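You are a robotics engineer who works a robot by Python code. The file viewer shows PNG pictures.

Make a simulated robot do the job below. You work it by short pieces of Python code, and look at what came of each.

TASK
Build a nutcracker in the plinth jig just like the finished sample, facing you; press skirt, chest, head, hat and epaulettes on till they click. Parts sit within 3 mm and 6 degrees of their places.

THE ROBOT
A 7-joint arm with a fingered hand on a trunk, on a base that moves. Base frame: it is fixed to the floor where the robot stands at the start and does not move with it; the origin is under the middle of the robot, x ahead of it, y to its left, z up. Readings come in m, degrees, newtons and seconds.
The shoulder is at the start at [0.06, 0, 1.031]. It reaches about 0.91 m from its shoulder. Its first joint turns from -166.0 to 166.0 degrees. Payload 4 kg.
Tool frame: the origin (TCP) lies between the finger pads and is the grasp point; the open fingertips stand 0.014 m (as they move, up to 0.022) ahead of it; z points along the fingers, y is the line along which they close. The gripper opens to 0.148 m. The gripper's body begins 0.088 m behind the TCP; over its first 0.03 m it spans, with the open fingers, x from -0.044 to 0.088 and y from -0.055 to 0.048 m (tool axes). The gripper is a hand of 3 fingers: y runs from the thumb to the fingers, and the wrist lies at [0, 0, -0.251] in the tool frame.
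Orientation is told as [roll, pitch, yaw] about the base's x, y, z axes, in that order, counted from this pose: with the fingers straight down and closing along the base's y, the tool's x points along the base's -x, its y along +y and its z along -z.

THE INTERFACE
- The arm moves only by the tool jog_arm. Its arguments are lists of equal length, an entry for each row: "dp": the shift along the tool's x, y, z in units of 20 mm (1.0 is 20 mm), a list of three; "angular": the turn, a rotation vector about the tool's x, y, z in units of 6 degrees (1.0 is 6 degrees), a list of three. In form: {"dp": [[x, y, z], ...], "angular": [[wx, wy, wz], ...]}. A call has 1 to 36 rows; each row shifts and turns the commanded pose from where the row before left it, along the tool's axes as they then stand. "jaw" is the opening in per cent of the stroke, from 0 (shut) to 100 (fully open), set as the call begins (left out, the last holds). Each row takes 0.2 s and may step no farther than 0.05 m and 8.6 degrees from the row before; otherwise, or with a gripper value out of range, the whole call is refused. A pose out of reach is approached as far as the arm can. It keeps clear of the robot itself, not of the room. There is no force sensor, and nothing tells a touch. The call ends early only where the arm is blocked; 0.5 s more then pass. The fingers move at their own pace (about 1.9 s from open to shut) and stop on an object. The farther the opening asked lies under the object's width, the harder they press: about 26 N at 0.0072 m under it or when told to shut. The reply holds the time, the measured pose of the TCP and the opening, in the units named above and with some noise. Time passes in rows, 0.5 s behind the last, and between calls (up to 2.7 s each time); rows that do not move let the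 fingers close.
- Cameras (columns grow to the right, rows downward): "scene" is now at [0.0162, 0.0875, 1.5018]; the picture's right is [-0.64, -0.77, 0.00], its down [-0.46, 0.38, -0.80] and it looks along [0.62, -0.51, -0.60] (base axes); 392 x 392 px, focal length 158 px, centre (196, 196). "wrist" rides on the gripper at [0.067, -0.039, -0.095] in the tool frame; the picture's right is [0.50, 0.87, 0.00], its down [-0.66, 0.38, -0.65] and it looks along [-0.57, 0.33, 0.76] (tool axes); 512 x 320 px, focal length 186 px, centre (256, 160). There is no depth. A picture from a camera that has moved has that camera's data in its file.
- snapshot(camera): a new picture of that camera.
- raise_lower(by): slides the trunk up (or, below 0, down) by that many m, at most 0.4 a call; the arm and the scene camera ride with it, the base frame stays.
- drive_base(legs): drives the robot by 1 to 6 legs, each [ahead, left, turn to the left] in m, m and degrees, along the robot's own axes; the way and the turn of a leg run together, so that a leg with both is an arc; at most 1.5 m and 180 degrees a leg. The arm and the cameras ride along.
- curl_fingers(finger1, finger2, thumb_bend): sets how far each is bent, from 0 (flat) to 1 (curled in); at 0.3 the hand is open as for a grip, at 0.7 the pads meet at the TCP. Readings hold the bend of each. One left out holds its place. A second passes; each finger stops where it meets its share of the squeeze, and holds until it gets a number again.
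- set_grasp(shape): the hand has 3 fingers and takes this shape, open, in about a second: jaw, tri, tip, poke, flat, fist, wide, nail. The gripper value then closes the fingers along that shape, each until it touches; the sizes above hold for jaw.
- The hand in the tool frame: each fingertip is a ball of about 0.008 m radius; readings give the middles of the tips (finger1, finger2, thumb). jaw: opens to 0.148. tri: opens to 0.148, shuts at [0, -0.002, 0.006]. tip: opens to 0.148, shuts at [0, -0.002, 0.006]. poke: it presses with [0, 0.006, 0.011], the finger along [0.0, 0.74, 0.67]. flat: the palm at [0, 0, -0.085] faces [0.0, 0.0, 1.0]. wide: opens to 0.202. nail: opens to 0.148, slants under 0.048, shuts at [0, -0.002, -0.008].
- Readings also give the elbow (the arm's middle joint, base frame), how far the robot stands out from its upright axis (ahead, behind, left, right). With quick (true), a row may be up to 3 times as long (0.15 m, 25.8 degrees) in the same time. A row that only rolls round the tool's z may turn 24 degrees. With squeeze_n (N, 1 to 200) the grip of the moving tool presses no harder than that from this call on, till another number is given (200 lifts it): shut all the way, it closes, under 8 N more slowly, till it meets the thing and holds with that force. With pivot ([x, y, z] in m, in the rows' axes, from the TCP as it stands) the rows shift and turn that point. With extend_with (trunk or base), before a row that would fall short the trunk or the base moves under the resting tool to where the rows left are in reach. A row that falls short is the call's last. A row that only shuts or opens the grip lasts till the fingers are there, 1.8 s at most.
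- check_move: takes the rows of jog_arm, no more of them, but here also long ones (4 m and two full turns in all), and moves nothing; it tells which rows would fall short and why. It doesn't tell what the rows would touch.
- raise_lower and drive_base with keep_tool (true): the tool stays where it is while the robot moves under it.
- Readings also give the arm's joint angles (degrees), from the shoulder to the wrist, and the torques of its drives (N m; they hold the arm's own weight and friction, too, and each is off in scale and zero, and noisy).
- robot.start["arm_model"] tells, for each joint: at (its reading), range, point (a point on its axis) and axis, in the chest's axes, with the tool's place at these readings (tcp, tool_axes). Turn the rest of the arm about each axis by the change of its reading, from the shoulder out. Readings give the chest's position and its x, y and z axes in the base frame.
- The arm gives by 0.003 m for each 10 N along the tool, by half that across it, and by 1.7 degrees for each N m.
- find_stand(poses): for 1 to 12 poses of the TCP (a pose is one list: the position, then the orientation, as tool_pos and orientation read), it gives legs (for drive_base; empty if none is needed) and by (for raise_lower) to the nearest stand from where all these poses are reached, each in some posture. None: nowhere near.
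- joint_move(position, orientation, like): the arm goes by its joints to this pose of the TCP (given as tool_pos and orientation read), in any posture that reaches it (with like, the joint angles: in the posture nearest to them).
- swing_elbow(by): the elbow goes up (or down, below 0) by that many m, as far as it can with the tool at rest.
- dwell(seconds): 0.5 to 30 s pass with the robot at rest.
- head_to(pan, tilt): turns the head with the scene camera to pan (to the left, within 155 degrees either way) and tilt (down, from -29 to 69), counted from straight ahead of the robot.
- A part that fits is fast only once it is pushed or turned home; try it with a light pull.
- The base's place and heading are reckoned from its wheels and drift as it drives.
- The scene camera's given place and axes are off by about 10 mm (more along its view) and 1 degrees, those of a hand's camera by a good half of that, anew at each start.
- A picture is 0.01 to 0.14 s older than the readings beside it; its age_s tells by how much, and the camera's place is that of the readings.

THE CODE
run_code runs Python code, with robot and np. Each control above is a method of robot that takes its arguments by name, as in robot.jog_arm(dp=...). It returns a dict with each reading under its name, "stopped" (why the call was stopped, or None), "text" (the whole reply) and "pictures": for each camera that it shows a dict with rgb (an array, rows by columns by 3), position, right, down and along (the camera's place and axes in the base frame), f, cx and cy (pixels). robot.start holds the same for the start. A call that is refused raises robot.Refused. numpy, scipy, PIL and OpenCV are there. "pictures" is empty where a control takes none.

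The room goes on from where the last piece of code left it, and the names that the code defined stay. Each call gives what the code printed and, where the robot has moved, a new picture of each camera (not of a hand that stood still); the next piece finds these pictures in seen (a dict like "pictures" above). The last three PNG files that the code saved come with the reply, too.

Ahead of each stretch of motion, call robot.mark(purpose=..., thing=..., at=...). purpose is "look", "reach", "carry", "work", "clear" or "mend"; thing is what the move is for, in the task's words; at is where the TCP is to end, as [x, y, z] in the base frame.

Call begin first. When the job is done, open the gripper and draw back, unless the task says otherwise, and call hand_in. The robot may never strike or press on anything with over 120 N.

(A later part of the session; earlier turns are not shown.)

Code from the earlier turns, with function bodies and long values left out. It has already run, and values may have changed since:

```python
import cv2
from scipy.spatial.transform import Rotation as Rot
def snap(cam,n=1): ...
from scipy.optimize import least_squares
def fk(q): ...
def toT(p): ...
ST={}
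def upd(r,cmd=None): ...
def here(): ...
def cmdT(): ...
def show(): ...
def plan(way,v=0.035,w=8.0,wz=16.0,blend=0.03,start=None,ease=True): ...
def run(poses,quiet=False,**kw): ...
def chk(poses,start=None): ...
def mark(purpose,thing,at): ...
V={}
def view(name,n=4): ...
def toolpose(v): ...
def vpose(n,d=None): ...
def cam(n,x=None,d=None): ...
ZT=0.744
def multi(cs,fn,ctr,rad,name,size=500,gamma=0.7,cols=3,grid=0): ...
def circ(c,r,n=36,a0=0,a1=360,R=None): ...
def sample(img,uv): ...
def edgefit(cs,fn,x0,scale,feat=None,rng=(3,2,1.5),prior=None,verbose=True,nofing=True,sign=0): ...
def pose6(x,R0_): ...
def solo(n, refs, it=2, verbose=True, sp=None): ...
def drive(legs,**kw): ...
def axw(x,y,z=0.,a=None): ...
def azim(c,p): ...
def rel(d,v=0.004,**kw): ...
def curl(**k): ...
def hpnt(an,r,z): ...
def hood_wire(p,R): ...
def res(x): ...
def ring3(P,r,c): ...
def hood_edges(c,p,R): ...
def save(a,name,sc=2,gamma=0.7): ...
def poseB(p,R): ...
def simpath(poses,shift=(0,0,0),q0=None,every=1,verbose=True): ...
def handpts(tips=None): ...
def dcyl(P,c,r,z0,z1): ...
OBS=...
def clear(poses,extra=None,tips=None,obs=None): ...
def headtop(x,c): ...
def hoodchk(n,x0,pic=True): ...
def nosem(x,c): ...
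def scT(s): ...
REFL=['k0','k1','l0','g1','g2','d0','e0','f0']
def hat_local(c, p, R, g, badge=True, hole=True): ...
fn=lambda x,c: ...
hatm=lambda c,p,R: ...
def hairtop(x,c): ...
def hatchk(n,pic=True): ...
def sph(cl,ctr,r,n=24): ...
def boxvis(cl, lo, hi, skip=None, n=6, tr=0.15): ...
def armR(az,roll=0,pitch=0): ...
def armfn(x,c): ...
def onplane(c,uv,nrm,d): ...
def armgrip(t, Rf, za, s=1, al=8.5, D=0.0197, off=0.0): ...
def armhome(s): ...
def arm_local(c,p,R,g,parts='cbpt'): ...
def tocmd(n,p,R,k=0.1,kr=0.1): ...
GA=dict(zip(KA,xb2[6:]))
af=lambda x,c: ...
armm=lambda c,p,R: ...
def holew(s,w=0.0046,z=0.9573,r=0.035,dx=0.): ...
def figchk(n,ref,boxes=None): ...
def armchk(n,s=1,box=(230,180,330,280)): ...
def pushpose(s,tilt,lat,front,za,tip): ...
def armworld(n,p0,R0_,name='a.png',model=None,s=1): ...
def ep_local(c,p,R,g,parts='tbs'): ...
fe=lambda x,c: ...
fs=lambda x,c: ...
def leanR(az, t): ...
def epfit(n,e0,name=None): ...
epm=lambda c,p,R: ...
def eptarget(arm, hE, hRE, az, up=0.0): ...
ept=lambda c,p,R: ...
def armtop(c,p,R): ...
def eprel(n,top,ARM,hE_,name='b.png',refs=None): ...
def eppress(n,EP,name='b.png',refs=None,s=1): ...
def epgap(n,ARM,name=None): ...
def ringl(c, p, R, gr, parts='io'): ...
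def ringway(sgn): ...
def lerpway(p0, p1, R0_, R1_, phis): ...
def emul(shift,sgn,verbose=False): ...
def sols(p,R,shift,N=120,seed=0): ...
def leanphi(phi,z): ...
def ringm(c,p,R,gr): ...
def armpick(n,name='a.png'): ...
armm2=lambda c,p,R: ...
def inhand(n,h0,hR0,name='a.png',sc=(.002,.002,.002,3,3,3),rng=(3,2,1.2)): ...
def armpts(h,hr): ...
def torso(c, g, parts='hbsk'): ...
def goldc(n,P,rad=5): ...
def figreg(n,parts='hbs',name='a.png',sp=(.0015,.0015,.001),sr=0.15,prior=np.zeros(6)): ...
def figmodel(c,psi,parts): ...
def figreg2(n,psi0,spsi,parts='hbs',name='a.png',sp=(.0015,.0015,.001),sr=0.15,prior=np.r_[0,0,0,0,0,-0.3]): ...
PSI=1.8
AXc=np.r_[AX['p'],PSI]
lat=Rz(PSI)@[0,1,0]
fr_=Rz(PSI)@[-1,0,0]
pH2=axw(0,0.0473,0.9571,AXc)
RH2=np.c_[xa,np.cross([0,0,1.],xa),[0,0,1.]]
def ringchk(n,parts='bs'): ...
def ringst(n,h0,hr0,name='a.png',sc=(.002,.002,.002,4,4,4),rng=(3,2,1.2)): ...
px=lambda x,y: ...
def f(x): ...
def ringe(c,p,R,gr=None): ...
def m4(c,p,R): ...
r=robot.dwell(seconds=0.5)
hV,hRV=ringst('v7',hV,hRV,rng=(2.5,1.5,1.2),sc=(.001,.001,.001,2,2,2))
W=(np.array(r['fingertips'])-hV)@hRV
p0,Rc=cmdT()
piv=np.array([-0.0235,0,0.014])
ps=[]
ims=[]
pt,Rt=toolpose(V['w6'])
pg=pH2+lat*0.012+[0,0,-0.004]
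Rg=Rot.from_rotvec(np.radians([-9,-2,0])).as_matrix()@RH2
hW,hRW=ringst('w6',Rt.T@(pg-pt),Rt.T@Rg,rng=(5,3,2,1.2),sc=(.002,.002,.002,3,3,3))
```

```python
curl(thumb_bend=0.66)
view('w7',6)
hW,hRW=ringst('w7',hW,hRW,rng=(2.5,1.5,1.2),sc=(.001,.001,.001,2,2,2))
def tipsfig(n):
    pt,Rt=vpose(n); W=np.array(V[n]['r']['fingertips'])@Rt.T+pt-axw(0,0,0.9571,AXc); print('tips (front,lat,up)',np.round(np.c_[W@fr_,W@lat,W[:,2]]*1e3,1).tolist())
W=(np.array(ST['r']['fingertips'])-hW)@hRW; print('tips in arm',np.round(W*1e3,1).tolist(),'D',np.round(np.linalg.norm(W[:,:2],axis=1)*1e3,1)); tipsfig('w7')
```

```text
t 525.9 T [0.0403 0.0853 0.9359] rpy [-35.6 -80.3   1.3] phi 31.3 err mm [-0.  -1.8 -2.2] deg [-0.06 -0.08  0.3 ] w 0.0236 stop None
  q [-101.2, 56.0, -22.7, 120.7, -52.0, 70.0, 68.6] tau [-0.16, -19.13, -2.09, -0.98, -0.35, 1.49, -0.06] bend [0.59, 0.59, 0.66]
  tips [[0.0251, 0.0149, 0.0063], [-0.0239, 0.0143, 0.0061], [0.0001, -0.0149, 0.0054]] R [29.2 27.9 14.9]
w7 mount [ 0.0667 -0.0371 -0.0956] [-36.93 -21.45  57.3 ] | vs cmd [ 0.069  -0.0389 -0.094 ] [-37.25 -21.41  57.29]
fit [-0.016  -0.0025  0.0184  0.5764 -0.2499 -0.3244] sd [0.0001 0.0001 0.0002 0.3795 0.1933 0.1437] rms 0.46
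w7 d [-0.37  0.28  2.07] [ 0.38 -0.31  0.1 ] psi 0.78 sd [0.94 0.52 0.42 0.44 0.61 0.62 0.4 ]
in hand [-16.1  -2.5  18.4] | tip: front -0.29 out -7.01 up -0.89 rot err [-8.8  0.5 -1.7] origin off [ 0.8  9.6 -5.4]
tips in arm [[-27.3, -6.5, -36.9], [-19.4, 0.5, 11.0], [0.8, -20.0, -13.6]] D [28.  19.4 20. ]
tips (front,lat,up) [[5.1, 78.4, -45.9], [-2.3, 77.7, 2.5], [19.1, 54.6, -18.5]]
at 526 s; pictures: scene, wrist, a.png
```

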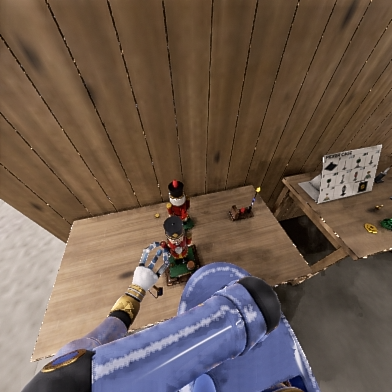

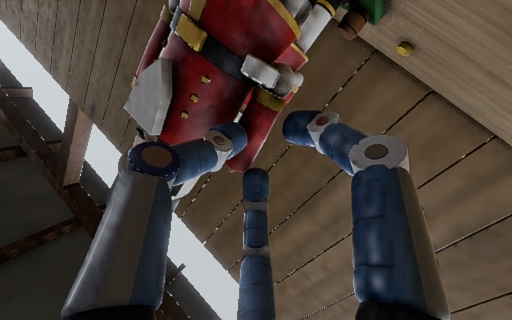

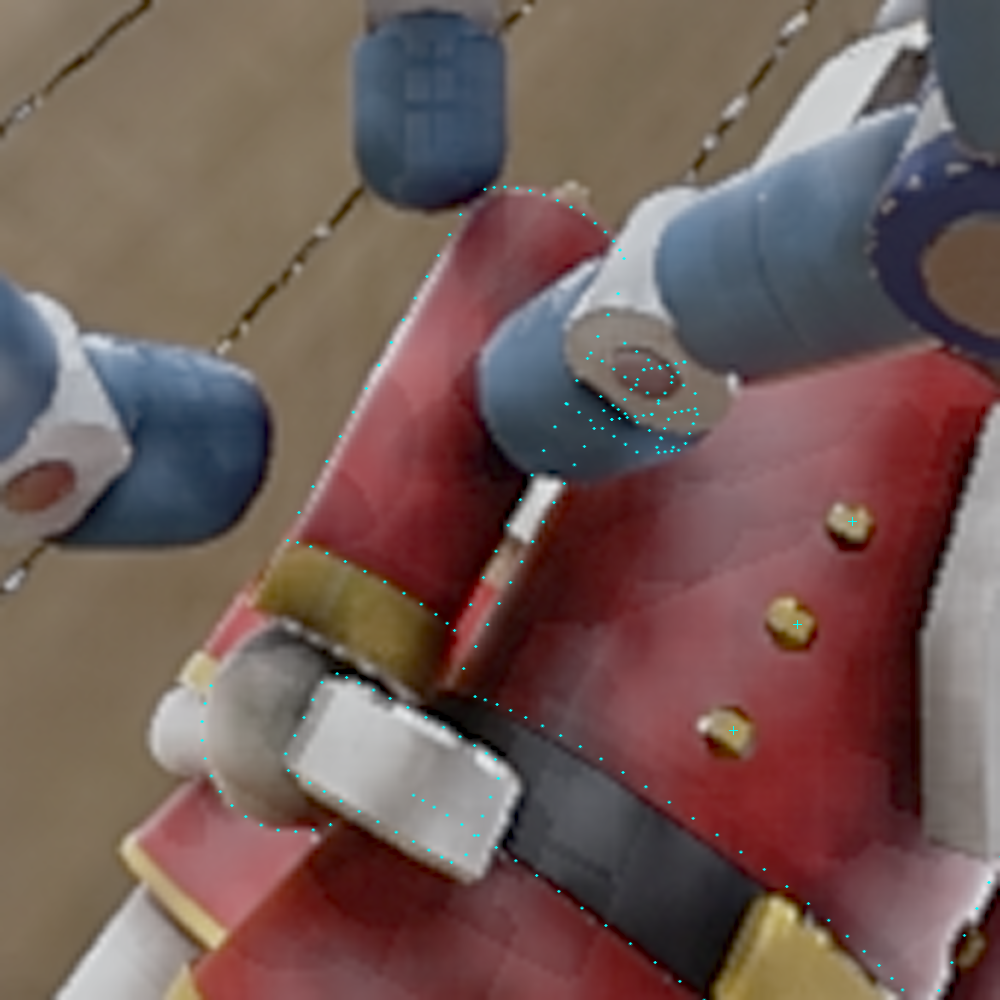

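```python
mark('work','ring arm',here()[0]-lat*0.011)
rel(-lat*0.006+fr_*0.0008+[0,0,0.0018],v=0.002)
print(ST['r']['fingertips'])
ims=[]
for i in range(3):
    view('x%d'%i,1); ims.append(V['x%d'%i]['rgb'][120:300,190:400])
save(np.hstack(ims),'b.png',2.6,0.55)
pt,Rt=toolpose(V['x2']); pg=pH2+lat*0.005+[0,0,-0.003]; Rg=Rot.from_rotvec(np.radians([-5,0,-1])).as_matrix()@RH2
hX,hRX=ringst('x2',Rt.T@(pg-pt-[-0.0004,0,0.002]),Rt.T@Rg,rng=(4,3,2,1.2),sc=(.002,.002,.002,3,3,3)); tipsfig('x2')
```

```text
t 527.3 T [0.0394 0.0791 0.941 ] rpy [-35.6 -80.3   1.3] phi 31.3 err mm [-0.4 -2.   1.1] deg [-0.06 -0.08  0.3 ] w 0.0236 stop None
  q [-101.4, 55.3, -23.0, 122.2, -52.4, 69.5, 69.2] tau [0.11, -18.38, -2.22, -0.64, -0.39, 1.43, -0.02] bend [0.59, 0.59, 0.66]
[[0.0251, 0.0149, 0.0063], [-0.025, 0.0139, 0.0062], [0.0001, -0.0149, 0.0054]]
x0 mount [ 0.0674 -0.037  -0.0934] [-37.01 -21.33  57.21] | vs cmd [ 0.0665 -0.0395 -0.0924] [-37.34 -21.29  57.2 ]
x1 mount [ 0.0674 -0.037  -0.0934] [-37.01 -21.33  57.21] | vs cmd [ 0.0665 -0.0395 -0.0924] [-37.34 -21.29  57.2 ]
x2 mount [ 0.0674 -0.037  -0.0934] [-37.01 -21.33  57.21] | vs cmd [ 0.0665 -0.0395 -0.0924] [-37.34 -21.29  57.2 ]
fit [-0.0148 -0.0011  0.0171 -1.5452  0.8725 -0.8439] sd [0.0001 0.0001 0.0003 0.3953 0.2125 0.1272] rms 0.54
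x2 d [ 1.86 -1.32  1.13] [-0.37  0.03  0.34] psi 0.81 sd [0.86 0.52 0.35 0.42 0.57 0.63 0.4 ]
in hand [-14.8  -1.1  17.1] | tip: front -3.20 out -13.49 up -0.20 rot err [-5.3  1.2  0.9] origin off [ 2.6  3.4 -2.9]
tips (front,lat,up) [[3.4, 69.6, -42.5], [-4.4, 69.2, 7.0], [17.1, 46.1, -14.6]]
at 527 s; pictures: scene, wrist, b.png, a.png
```

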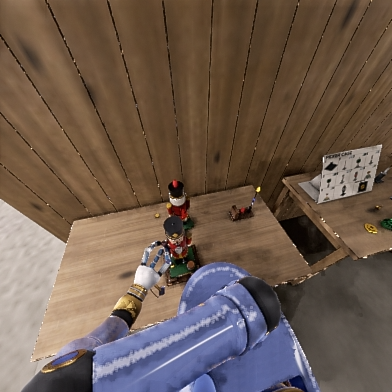

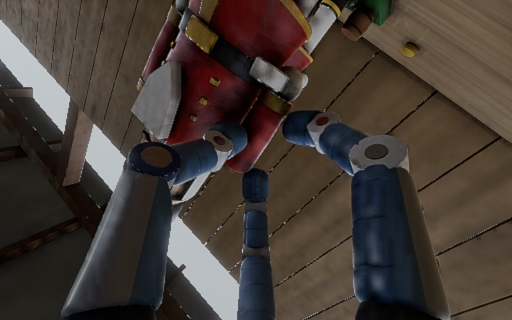

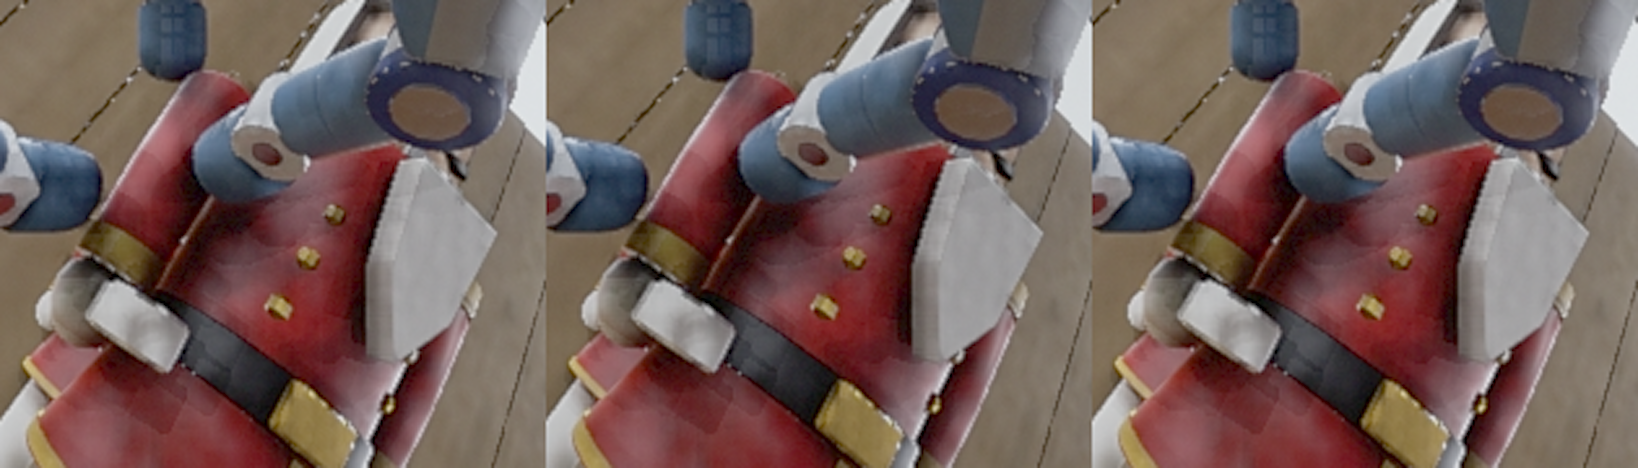

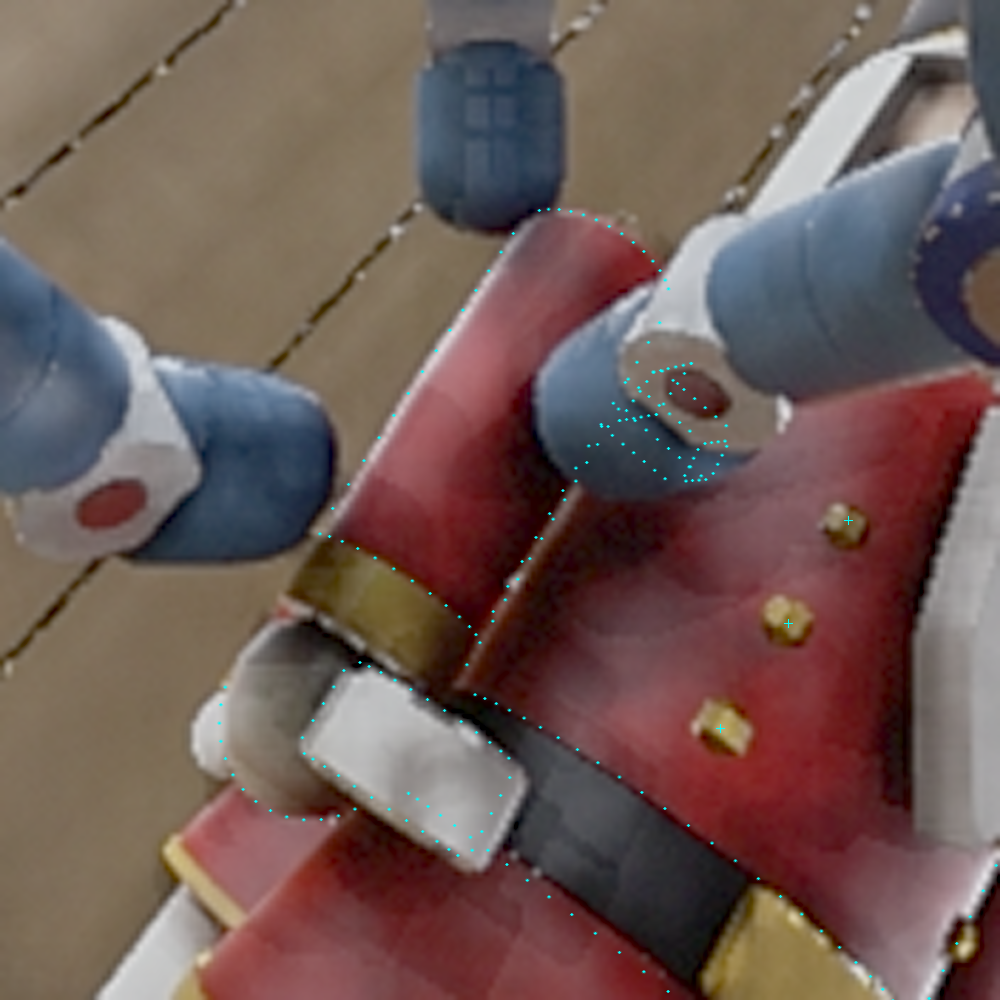

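```python
p0=cmdT()[0]
rel(-lat*0.0048+fr_*0.0008+[0,0,0.0],v=0.002)
print(ST['r']['fingertips'])
view('x3',1)
pt,Rt=toolpose(V['x3']); pg=pH2+lat*0.000+[0,0,-0.0015]; Rg=Rot.from_rotvec(np.radians([-2.5,0,0])).as_matrix()@RH2
hX,hRX=ringst('x3',Rt.T@(pg-pt-[-0.0004,0,0.002]),Rt.T@Rg,rng=(4,3,2,1.2),sc=(.002,.002,.002,3,3,3)); tipsfig('x3')
```

```text
t 528.4 T [0.0382 0.0755 0.9408] rpy [-35.7 -80.3   1.4] phi 31.4 err mm [-0.9 -0.7  0.9] deg [-0.08 -0.08  0.3 ] w 0.0236 stop None
  q [-101.5, 55.1, -23.0, 123.0, -52.5, 69.1, 69.8] tau [-0.17, -19.34, -2.03, -0.66, -0.21, 1.56, -0.06] bend [0.59, 0.59, 0.66]
[[0.0251, 0.0149, 0.0063], [-0.0249, 0.015, 0.0068], [0.0001, -0.0149, 0.0054]]
x3 mount [ 0.0665 -0.0374 -0.0933] [-36.92 -21.45  57.21] | vs cmd [ 0.0659 -0.0391 -0.0934] [-37.25 -21.42  57.18]
fit [-0.013  -0.0016  0.014  -1.399   2.8648 -1.9686] sd [0.0002 0.0001 0.0003 0.436  0.2144 0.1474] rms 0.75
x3 d [-0.68  1.91  0.11] [-0.24  0.4   0.27] psi -0.03 sd [0.88 0.56 0.35 0.42 0.59 0.63 0.4 ]
in hand [-13.   -1.6  13.9] | tip: front 3.16 out -12.62 up -3.85 rot err [-2.5  3.9  1.7] origin off [-4.2  4.1 -5.1]
tips (front,lat,up) [[7.3, 69.2, -43.3], [-1.9, 69.2, 5.9], [20.9, 45.7, -15.3]]
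at 528 s; pictures: scene, wrist, a.png
```

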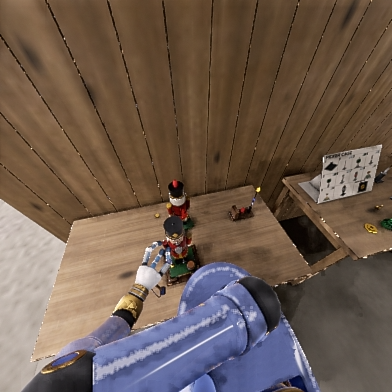

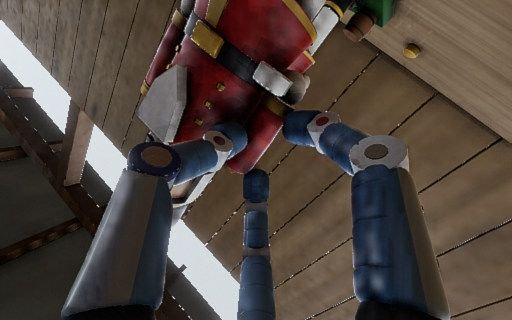

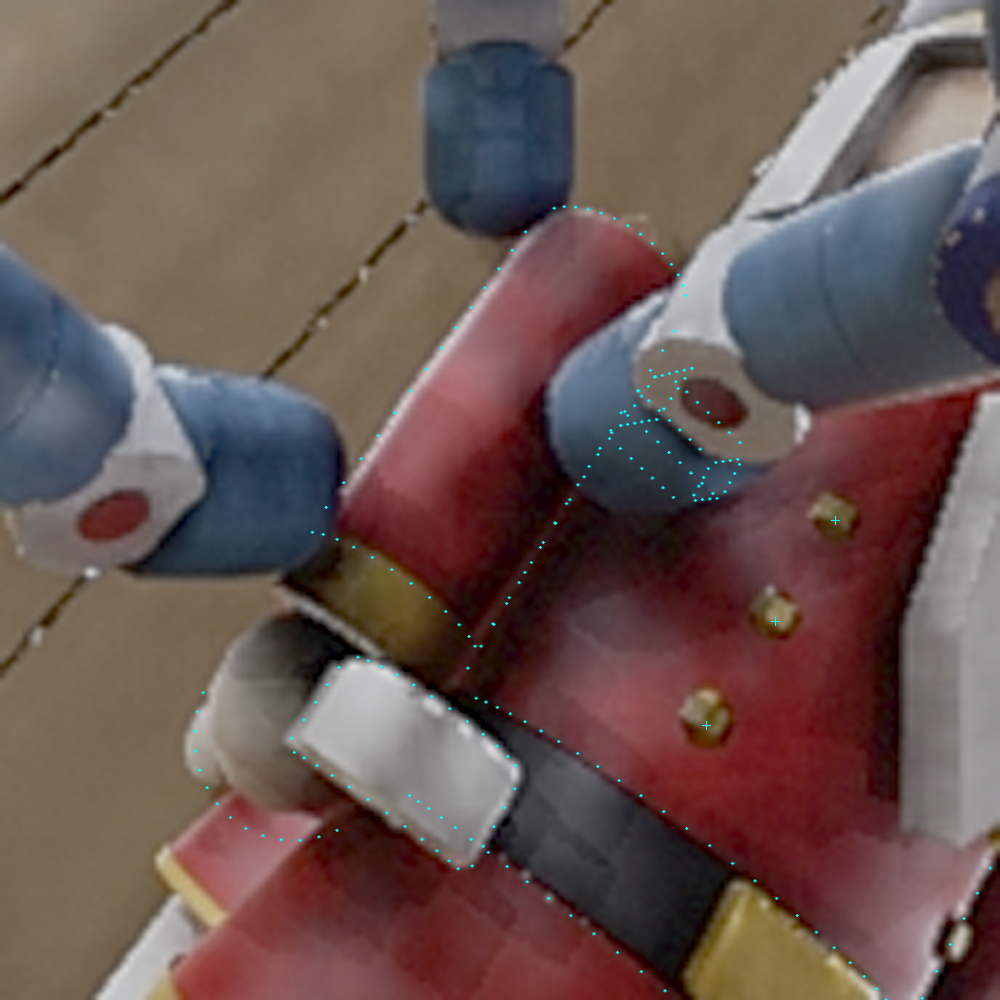

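```python
view('x4',10)
def m5(c,p,R):
    o_=m4(c,p,R); cl={'position':R.T@(c['position']-p)}; a=azim(cl,[0,0])
    o_[4]=circ([0,0,GA['zc0']],GA['rc'],12,a-65,a+65)@R.T+p; return o_
m3=m5
for n in ['w7','x2','x4']:
    x=figreg2(n,PSI,0.1,parts='bs',name=None,prior=np.r_[-0.0007,0.0003,0.001,0,0,-0.3],sp=(.0015,.003,.001),sr=0.3)
    c=cam(n); k={'w7':1,'x2':0.45,'x4':0.1}[n]; pg=pH2+lat*0.009*k+[0,0,-0.001-0.004*k]; Rg=Rot.from_rotvec(np.radians([-2-6*k,0,0])).as_matrix()@RH2
    xx=edgefit([c],lambda x,c:m5(c,*pose6(x,Rg)),np.r_[pg,0,0,0],(.0005,.003,.0012,3,1.5,1.5),rng=(3,2,1.2),verbose=False); p,R=pose6(xx,Rg)
    print('  origin off (front,lat,up)',np.round([(p-pH2)@fr_*1e3,(p-pH2)@lat*1e3,(p-pH2)[2]*1e3],1),'rot',np.round(np.degrees(Rot.from_matrix(R@RH2.T).as_rotvec()),1)); tipsfig(n)
multi([n],lambda c:figmodel(c,PSI,'bs')[0]+[b[None] for b in figmodel(c,PSI,'')[1]]+m5(c,p,R),axw(-0.005,0.035,0.93),0.055,'a.png',size=1000,gamma=0.5)
p_=snap('scene',10); save(p_['rgb'][215:275,135:200],'b.png',16,0.6)
```

```text
x4 mount [ 0.0665 -0.0374 -0.0933] [-36.92 -21.45  57.21] | vs cmd [ 0.0659 -0.0391 -0.0934] [-37.25 -21.42  57.18]
w7 d [-2.14  0.81  1.88] [ 0.02 -0.02 -0.17] psi 1.75 sd [0.77 0.58 0.31 0.27 0.29 0.29 0.1 ]
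  origin off (front,lat,up) [ 0.9  9.8 -6.1] rot [-8.2  1.4 -1.3]
tips (front,lat,up) [[7.0, 78.7, -46.2], [-0.7, 78.3, 2.2], [20.9, 55.2, -18.5]]
x2 d [-0.37 -0.67  0.95] [-0.04  0.01 -0.15] psi 1.77 sd [0.69 0.45 0.27 0.25 0.28 0.28 0.1 ]
  origin off (front,lat,up) [ 1.3  4.1 -4.4] rot [-4.2  2.6  0.8]
tips (front,lat,up) [[5.6, 70.4, -42.6], [-2.2, 69.7, 6.9], [19.4, 46.9, -14.9]]
x4 d [-2.32  1.18  0.2 ] [-0.06  0.06 -0.11] psi 1.74 sd [0.81 0.54 0.27 0.25 0.29 0.29 0.1 ]
  origin off (front,lat,up) [ 0.8  2.6 -2.5] rot [-3.3  1.2  1.3]
tips (front,lat,up) [[8.8, 68.5, -43.1], [-0.1, 68.4, 6.1], [22.6, 45.1, -15.3]]
at 528 s; pictures: a.png, b.png
```

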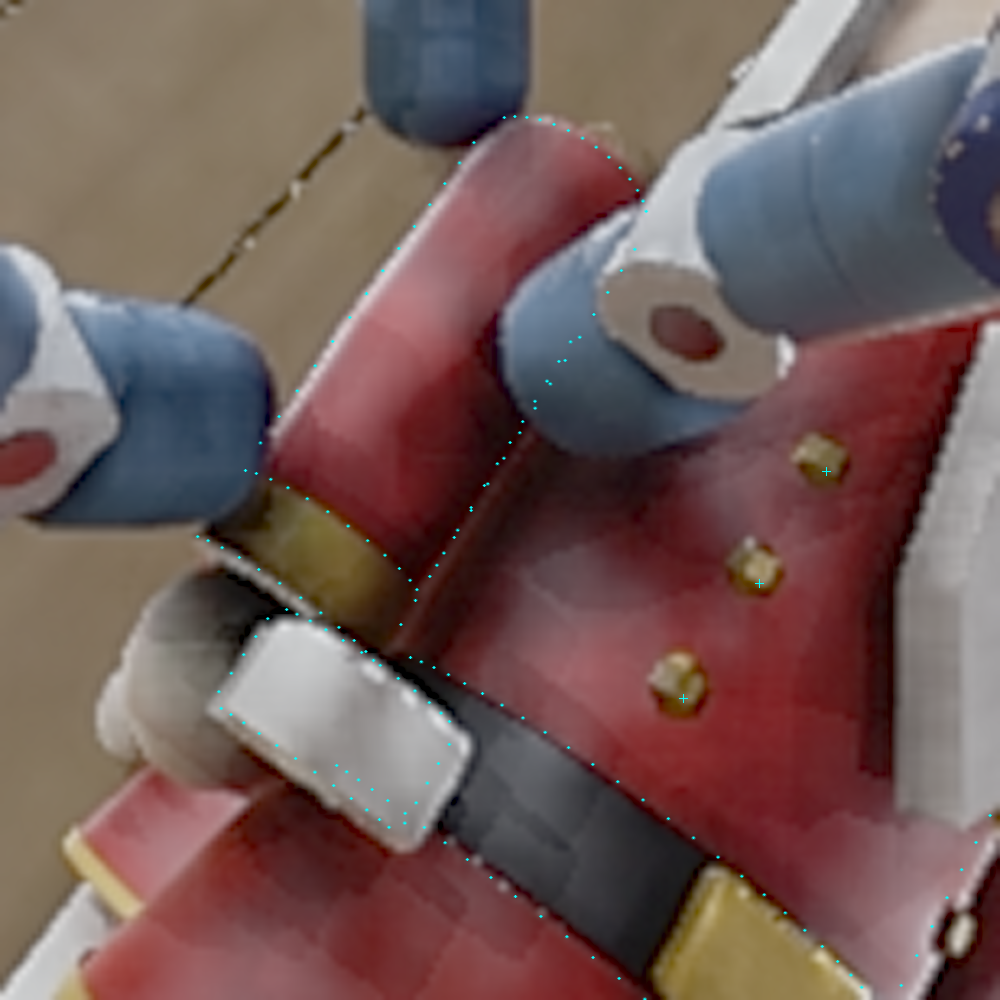

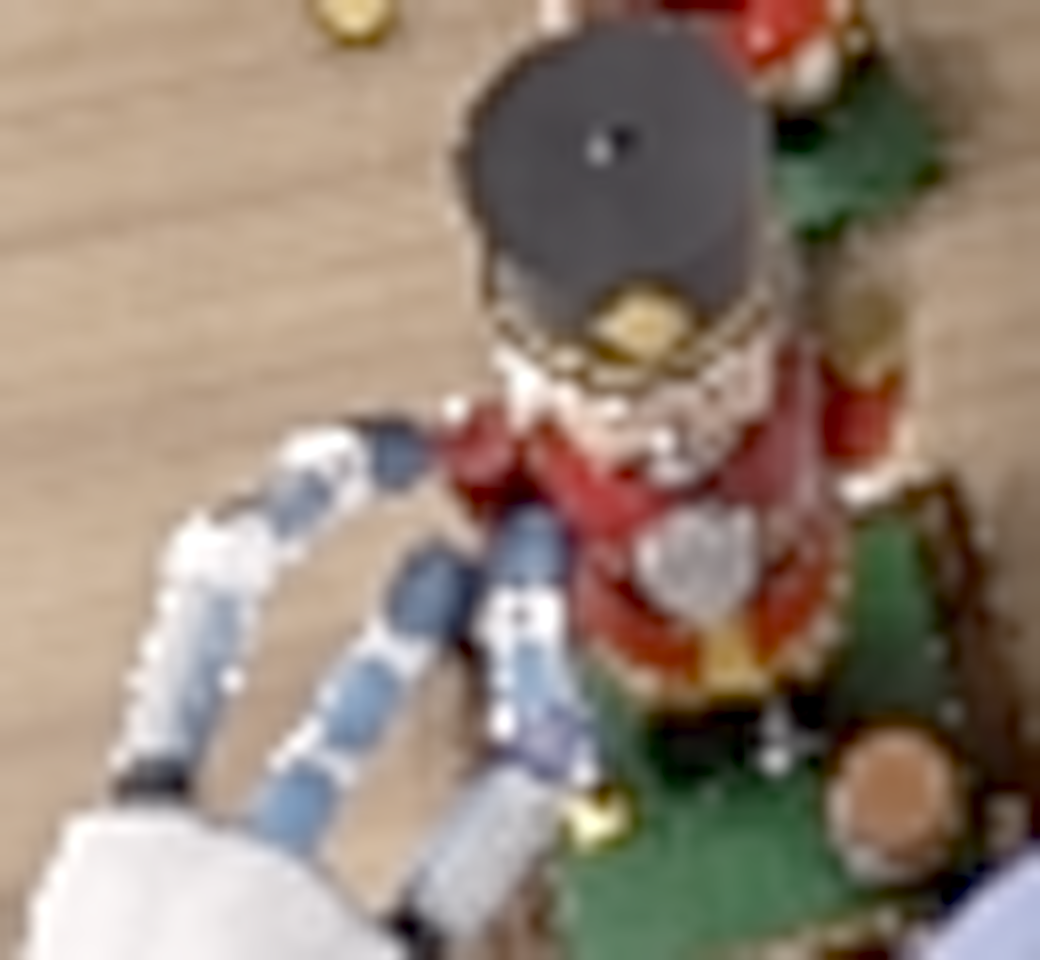

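```python
S0=p_['rgb'].copy()
def hatshift(S0,S1,box=(163,214,186,240)):
    x0,y0,x1,y1=box; g=np.stack(np.meshgrid(np.arange(x0,x1)+.5,np.arange(y0,y1)+.5),-1)
    A=cv2.GaussianBlur(np.sqrt(S0+4).astype(np.float32),(0,0),0.7); B=cv2.GaussianBlur(np.sqrt(S1+4).astype(np.float32),(0,0),0.7)
    a=sample(A,g); a=(a-a.mean())/a.std()
    def f(s_):
        b=sample(B,g+s_); return (a-(b-b.mean())/b.std()).ravel()
    return least_squares(f,[0.,0.],jac=lambda s_:np.stack([(f(s_+e)-f(s_-e))/0.2 for e in np.eye(2)*0.1],1)).x
rel(-lat*0.0022,v=0.0015); print(ST['r']['fingertips'])
S1=snap('scene',2)['rgb']; print('hat shift px',hatshift(S0,S1),'sample',hatshift(S0,S1,(165,180,190,210)))
view('x5',2)
save(np.hstack([V['x4']['rgb'][120:300,190:400],V['x5']['rgb'][120:300,190:400]]),'a.png',3.5,0.5)
```

```text
t 529.2 T [0.0402 0.0734 0.9393] rpy [-35.6 -80.3   1.3] phi 31.3 err mm [ 1.1 -0.7 -0.6] deg [-0.06 -0.08  0.3 ] w 0.0237 stop None
  q [-101.5, 55.2, -23.0, 123.3, -52.7, 68.9, 70.0] tau [-0.22, -18.36, -2.02, -0.15, -0.05, 1.48, -0.03] bend [0.59, 0.59, 0.66]
[[0.0241, 0.0137, 0.0063], [-0.0242, 0.0152, 0.0066], [0.0001, -0.0149, 0.0054]]
hat shift px [0.0206 0.0118] sample [0. 0.]
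x5 mount [ 0.0659 -0.0383 -0.0954] [-36.88 -21.37  57.25] | vs cmd [ 0.0664 -0.0388 -0.0937] [-37.21 -21.33  57.24]
at 529 s; pictures: scene, wrist, a.png
```

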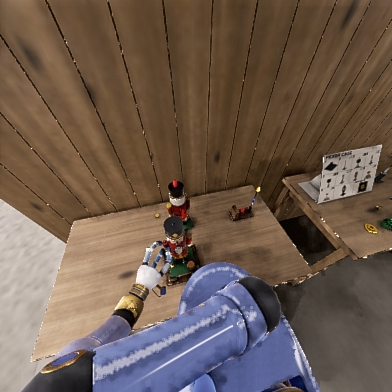

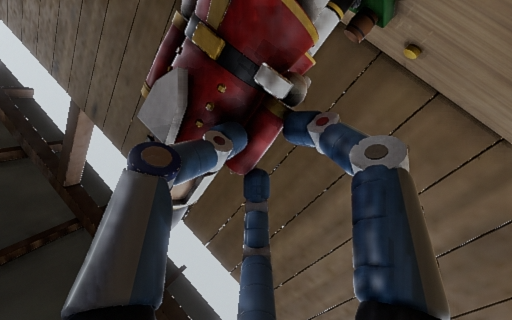

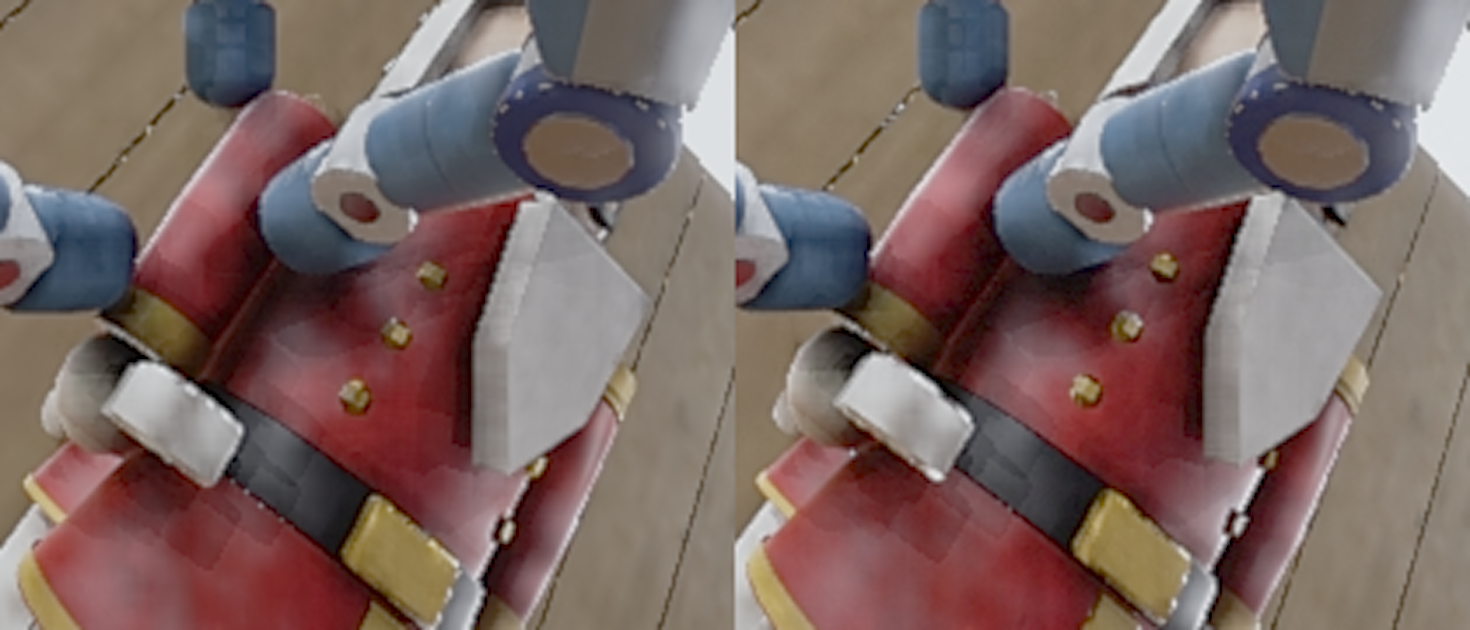

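```python
rel(-lat*0.0018,v=0.0015); print(ST['r']['fingertips'])
S1=snap('scene',1)['rgb']; print('hat shift px',hatshift(S0,S1))
view('x6',1)
save(np.hstack([V['x5']['rgb'][120:300,190:400],V['x6']['rgb'][120:300,190:400]]),'a.png',3.5,0.5)
```

```text
t 530.2 T [0.039  0.0718 0.9389] rpy [-35.6 -80.3   1.4] phi 31.4 err mm [-0.2 -0.4 -1. ] deg [-0.06 -0.08  0.4 ] w 0.0236 stop None
  q [-101.5, 55.2, -23.1, 123.7, -52.9, 68.6, 70.3] tau [0.38, -18.51, -2.11, 0.53, 0.43, 1.53, -0.06] bend [0.59, 0.59, 0.66]
[[0.0246, 0.0145, 0.0058], [-0.0252, 0.0132, 0.0059], [0.0001, -0.0149, 0.0054]]
hat shift px [ 0.9551 -0.3341]
x6 mount [ 0.0654 -0.0366 -0.0935] [-36.82 -21.31  57.31] | vs cmd [ 0.0666 -0.0376 -0.0929] [-37.24 -21.23  57.3 ]
at 530 s; pictures: scene, wrist, a.png
```

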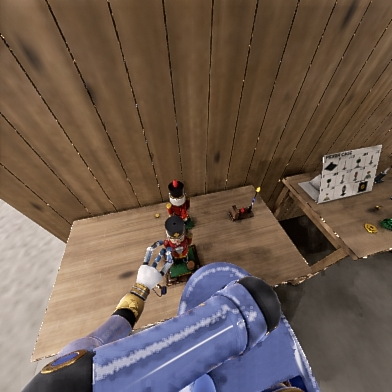

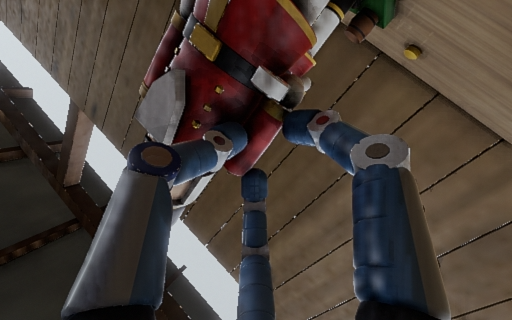

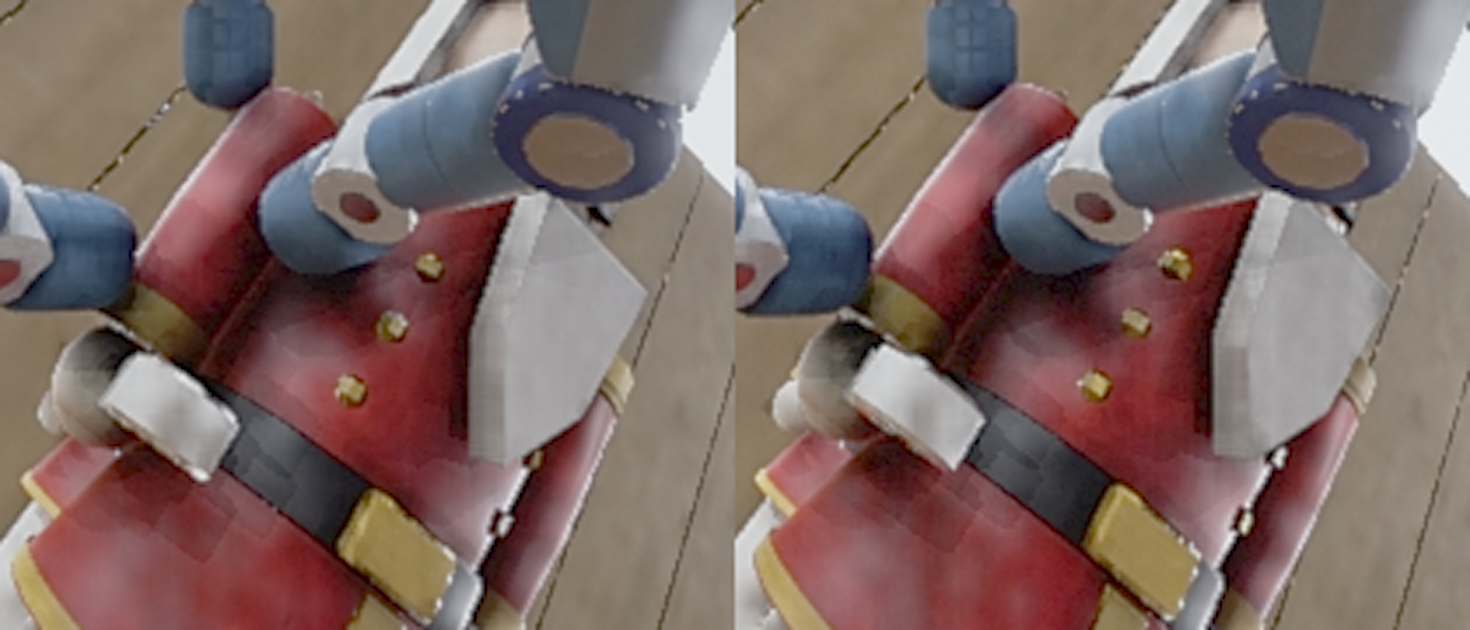

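```python
p0=cmdT()[0]
mark('clear','ring arm',here()[0]+lat*0.028+fr_*0.028)
ps=plan([(p0+lat*0.004+fr_*0.003,None)],v=0.002,ease=False)
ps+=plan([(p0+lat*0.028+fr_*0.028+[0,0,0.004],None)],v=0.009,start=ps[-1])
run(ps)
S1=snap('scene',6)['rgb']; print('hat shift px',hatshift(S0,S1))
view('x7',10); n='x7'
x=figreg2(n,PSI,0.1,parts='bs',name=None,prior=np.r_[-0.0007,0.0003,0.001,0,0,-0.3],sp=(.0015,.003,.001),sr=0.3)
c=cam(n); pg=pH2+[0,0,-0.001]; Rg=Rot.from_rotvec(np.radians([-2,0,0])).as_matrix()@RH2
xx=edgefit([c],lambda x,c:m5(c,*pose6(x,Rg)),np.r_[pg,0,0,0],(.0005,.003,.0012,3,1.5,1.5),rng=(3,2,1.2),verbose=False); p,R=pose6(xx,Rg)
print('  origin off (front,lat,up)',np.round([(p-pH2)@fr_*1e3,(p-pH2)@lat*1e3,(p-pH2)[2]*1e3],1),'rot',np.round(np.degrees(Rot.from_matrix(R@RH2.T).as_rotvec()),1))
multi([n],lambda c:figmodel(c,PSI,'bs')[0]+[b[None] for b in figmodel(c,PSI,'')[1]]+m5(c,p,R),axw(-0.005,0.035,0.93),0.06,'a.png',size=1000,gamma=0.5)
save(S1[215:275,135:200],'b.png',16,0.6)
```

```text
t 532.4 T [0.0099 0.1    0.9432] rpy [-35.6 -80.3   1.1] phi 31.1 err mm [-0.4  0.6 -0.7] deg [-0.06 -0.08  0.1 ] w 0.023 stop None
  q [-103.6, 54.6, -20.4, 119.2, -48.6, 74.2, 67.4] tau [-0.2, -18.79, -1.92, -0.93, -0.36, 1.49, -0.04] bend [0.59, 0.58, 0.66]
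hat shift px [ 0.0545 -0.0237]
x7 mount [ 0.0671 -0.0397 -0.0932] [-37.1  -21.26  57.45] | vs cmd [ 0.068  -0.0396 -0.0936] [-37.23 -21.31  57.42]
x7 d [-1.46  0.99  1.33] [-0.09 -0.   -0.21] psi 1.77 sd [1.05 0.88 0.37 0.26 0.28 0.28 0.1 ]
  origin off (front,lat,up) [ 0.4  0.8 -2.6] rot [-2.6  0.9 -1.8]
at 532 s; pictures: scene, wrist, a.png, b.png
```

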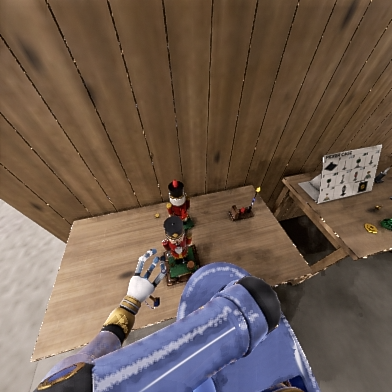

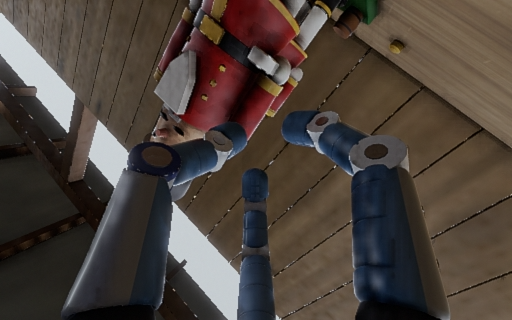

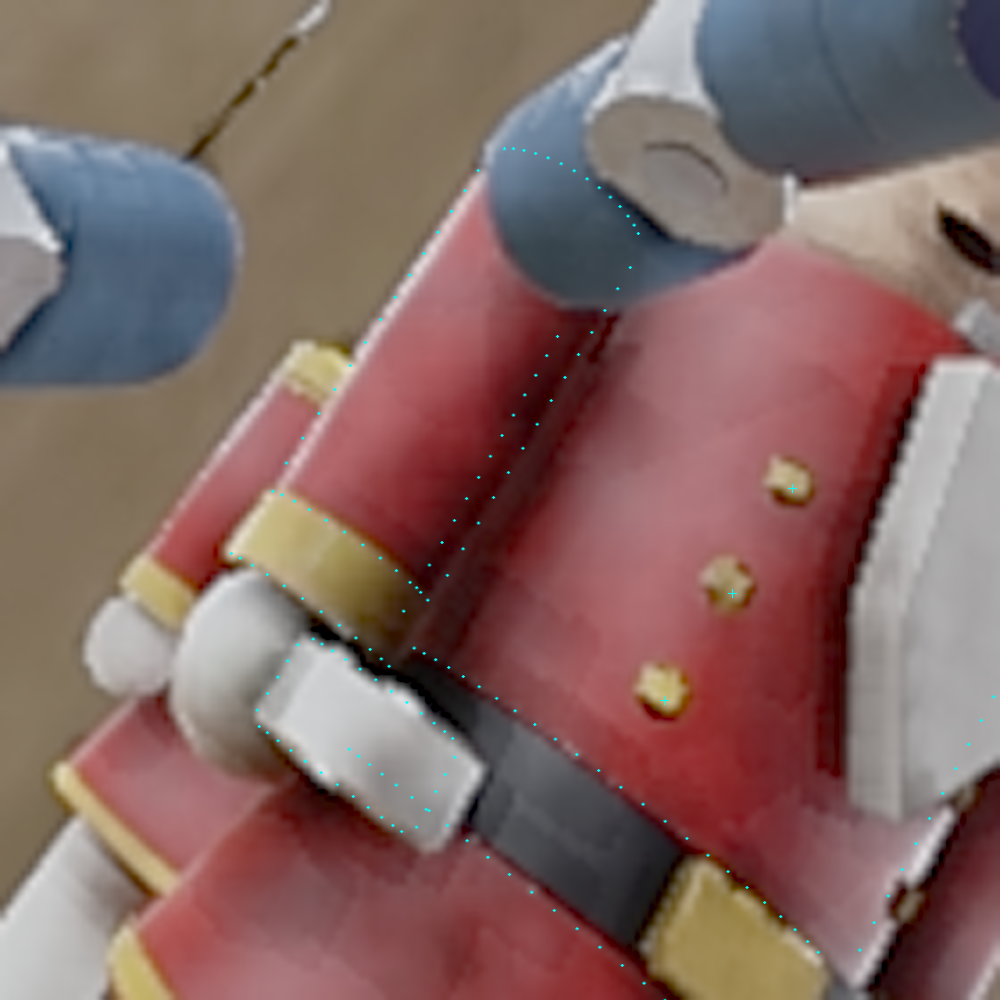

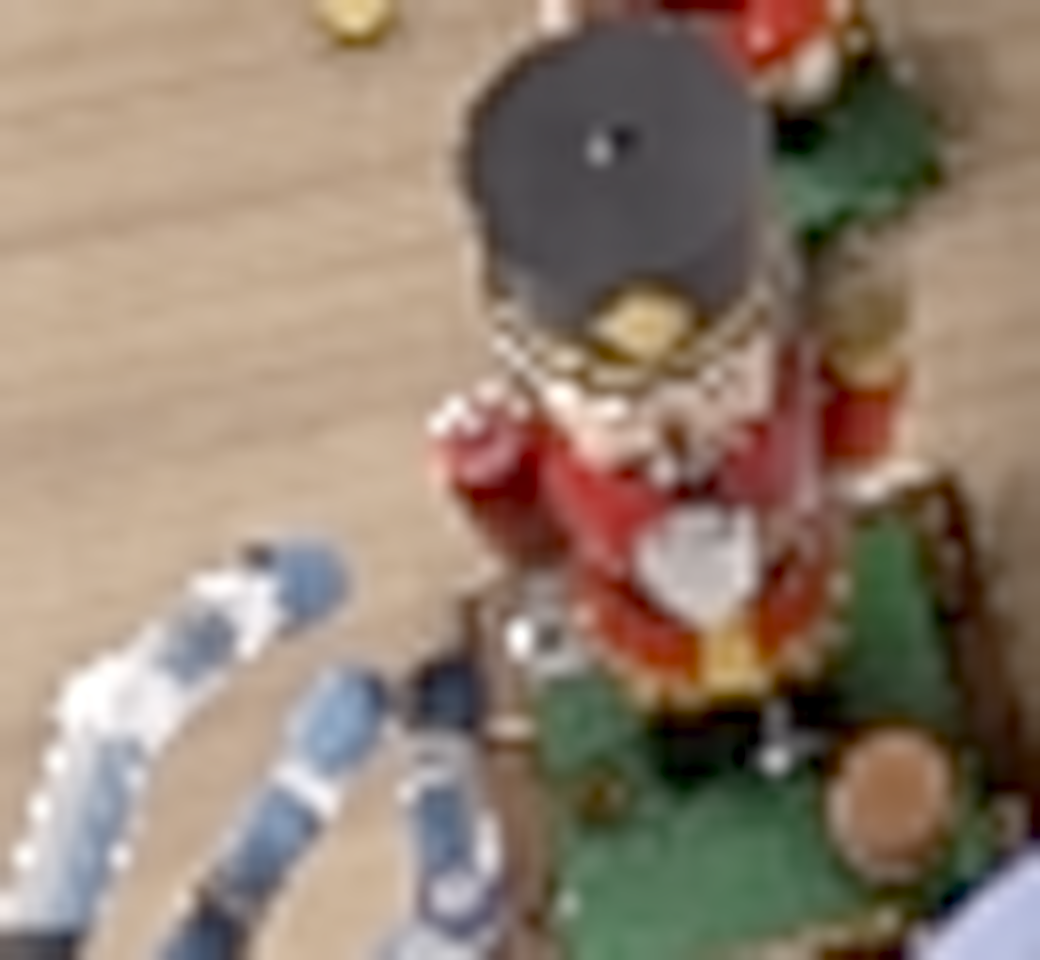

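```python
ARM2=(pH2+lat*0.0003+[0,0,-0.001],Rot.from_rotvec(np.radians([-2.4,0.5,0])).as_matrix()@RH2)
OBS['arm2']=(ARM2[0][:2],0.013,0.89,0.977); OBS['ring']=((ARM2[0]+fr_*0.027)[:2],0.010,0.895,0.907)
mark('reach','epaulette',[0.355,0.105,ZT])
r=drive([[0,0.10,0]]); print(r['stopped'],toT(r['elbow']))
E2=np.array([0.355,0.105,ZT]); Rk=leanR(150,4.5)
way=[(np.array([0.10,0.21,0.935]),leanphi(-35,[0.62,-0.42,-0.66])),(np.array([0.27,0.17,0.87]),leanphi(-72,[0.25,-0.2,-1])),(E2+[0,0,0.045]-Rk[:,2]*0.0,Rk)]
ps=plan(way,v=0.03,w=8.2,blend=0.035); clear(ps); print(len(ps),chk(ps+[(E2,Rk)]))
_=simpath(ps+[(E2,Rk)],every=3)
```

```text
t 533.9 T [0.0099 0.1998 0.9436] rpy [-35.6 -80.3   1. ] phi 31.0 err mm [ 1.7  0.3 -1.5] deg [-0.06 -0.08  0.03] w 0.023 stop None
  q [-103.6, 54.6, -20.4, 119.2, -48.6, 74.2, 67.4] tau [-0.26, -19.66, -1.89, -1.05, -0.48, 1.41, -0.03] bend [0.59, 0.59, 0.66]
  chest [-0.2829 -0.0326  1.1128] heading 0.48
None [-0.2845  0.257   1.28  ]
   body (0.1279, 1, [0.0, -0.015, 0.005])
   head (0.1328, 2, [0.0, -0.031, -0.012])
   beard (0.1438, 0, [0.0, -0.031, -0.012])
   handle (0.1475, 10, [-0.035, -0.02, -0.098])
   sample (0.048, 18, [0.0, 0.0, -0.205])
   sample top (0.0768, 18, [0.0, 0.0, -0.245])
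   hat (0.1413, 8, [-0.035, -0.02, -0.098])
   arm1 (0.1973, 2, [0.0, -0.031, -0.012])
   jig (0.1543, 9, [0.0, -0.031, -0.012])
   wall (0.0911, 18, [0.045, 0.026, -0.035])
   staff (0.5062, 18, [-0.045, 0.027, -0.035])
   rack (0.3634, 18, [-0.045, 0.027, -0.035])
   sample plume (0.1008, 18, [0.0, 0.0, -0.245])
   arm2 (0.1038, 2, [0.0, -0.015, 0.005])
   ring (0.108, 2, [0.0, -0.031, -0.012])
19 every row is in reach
0 [0.016 0.2   0.944] [-102   53  -21  119  -48   72   68] e 0.0 elbow [-0.274  0.252  1.29 ] wrist [-0.183  0.344  0.991]
3 [0.06  0.205 0.939] [-95  44 -25 120 -48  59  75] e 0.0 elbow [-0.233  0.225  1.334] wrist [-0.117  0.342  1.053]
6 [0.11  0.207 0.93 ] [-86  37 -29 120 -47  44  78] e 0.0 elbow [-0.19   0.195  1.362] wrist [-0.04   0.315  1.1  ]
9 [0.185 0.19  0.902] [-64  38 -24 111 -34  35  69] e 0.0 elbow [-0.109  0.175  1.356] wrist [0.08  0.279 1.112]
12 [0.261 0.17  0.871] [-40  44 -12  97 -18  35  56] e 0.0 elbow [-0.019  0.129  1.33 ] wrist [0.198 0.224 1.107]
15 [0.319 0.132 0.822] [-23  55  -5  82  -8  39  50] e 0.0 elbow [0.049 0.084 1.279] wrist [0.286 0.16  1.069]
18 [0.355 0.105 0.787] [-15  64  -1  69  -3  44  47] e 0.0 elbow [0.084 0.051 1.23 ] wrist [0.338 0.115 1.037]
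19 [0.355 0.105 0.742] [-15  69  -1  66  -3  41  47] e 0.0 elbow [0.093 0.054 1.198] wrist [0.338 0.115 0.992]
at 534 s; pictures: scene, wrist
```

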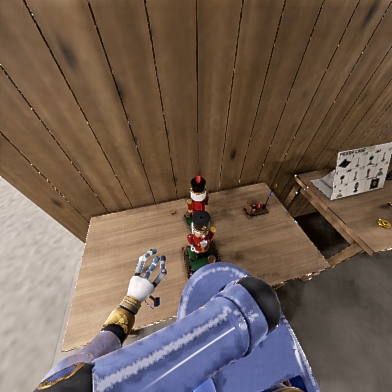

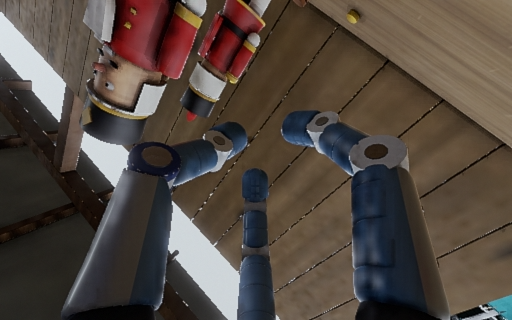

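```python
def linkclear(out_q_poses=None,q=None):
    ch=np.array(ST['r']['chest position']); A=np.array(ST['r']['chest axes']).T; res={}
    for q in ([ST['r']['joint angles']] if out_q_poses is None else [o[0] for o in out_q_poses]):
        pts=[toT(ch+A@p) for p in fk(np.array(q))[2]]
        P=[np.r_[pts[1]+(pts[3]-pts[1])*t,0.058] for t in np.linspace(0,1,10)]+[np.r_[pts[3]+(pts[5]-pts[3])*t,0.058-0.012*t] for t in np.linspace(0,1,10)]; P=np.array(P)
        for k in ('hat','sample top','sample plume','sample','staff','plume'):
            if k in OBS: res[k]=min(res.get(k,9),round(float((dcyl(P[:,:3],*OBS[k])-P[:,3]).min()),3))
    print('links',res)
way=[(np.array([0.10,0.21,0.935]),leanphi(-35,[0.62,-0.42,-0.66])),(np.array([0.275,0.165,0.862]),leanphi(-75,[0.22,-0.17,-1]))]
ps=plan(way,v=0.03,w=8.2,blend=0.035); run(ps,jaw=23,squeeze_n=5); print(toT(ST['r']['elbow']),ST['r']['shape'],ST['r']['fingertips'])
view('y0',6); REFE=list(REFL)+['q0','q9','l6','d1','r8','k3']
solo('y0',REFE,sp=np.r_[.01,.01,.001,.002,.002,.02])
save(V['y0']['rgb'],'a.png',2)
o_=simpath(plan([(E2,Rk)],v=0.03),every=2); linkclear(o_)
```

```text
t 537.1 T [0.2771 0.1619 0.8592] rpy [  14.4   -5.9 -105.6] phi -75.6 err mm [ 2.1 -3.1 -2.8] deg [ 0.03 -0.02  0.18] w 0.0348 stop None
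  q [-33.7, 45.9, -9.0, 94.0, -13.5, 34.8, 53.8] tau [-0.21, -24.0, -0.78, -5.01, -0.29, -0.15, -0.04] bend [0.65, 0.65, 0.54]
[0.0021 0.1125 1.3206] nail [[0.0216, 0.0139, -0.008], [-0.0218, 0.0132, -0.0079], [0.0004, -0.0247, -0.0094]]
y0 mount [ 0.0682 -0.0388 -0.0953] [-37.03 -21.36  57.36] | vs cmd [ 0.0659 -0.037  -0.0917] [-37.04 -21.22  57.23]
y0 matches [('k0', 49), ('k1', 34), ('l0', 33), ('g1', 10), ('g2', 33), ('d0', 19), ('f0', 5), ('q0', 55), ('q9', 37), ('l6', 34), ('d1', 20), ('r8', 29), ('k3', 10)] d [ 2.03 -1.72 -0.12] [ 0.04  0.07 -0.49] rms 0.25 pose [0.2793 0.1608 0.8591]
0 [0.283 0.159 0.85 ] [-32  48  -8  92 -12  35  53] e 0.0 elbow [0.011 0.11  1.313] wrist [0.234 0.198 1.093]
2 [0.312 0.137 0.807] [-24  55  -5  84  -8  36  51] e 0.0 elbow [0.049 0.091 1.274] wrist [0.276 0.166 1.054]
4 [0.341 0.116 0.764] [-18  64  -2  73  -5  39  48] e 0.0 elbow [0.081 0.066 1.226] wrist [0.318 0.132 1.013]
6 [0.355 0.105 0.742] [-15  69  -1  66  -3  41  47] e 0.0 elbow [0.094 0.053 1.198] wrist [0.338 0.115 0.992]
links {'hat': 0.035, 'sample top': 0.026, 'sample plume': 0.05, 'sample': 0.027, 'staff': 0.487}
at 537 s; pictures: scene, wrist, a.png
```

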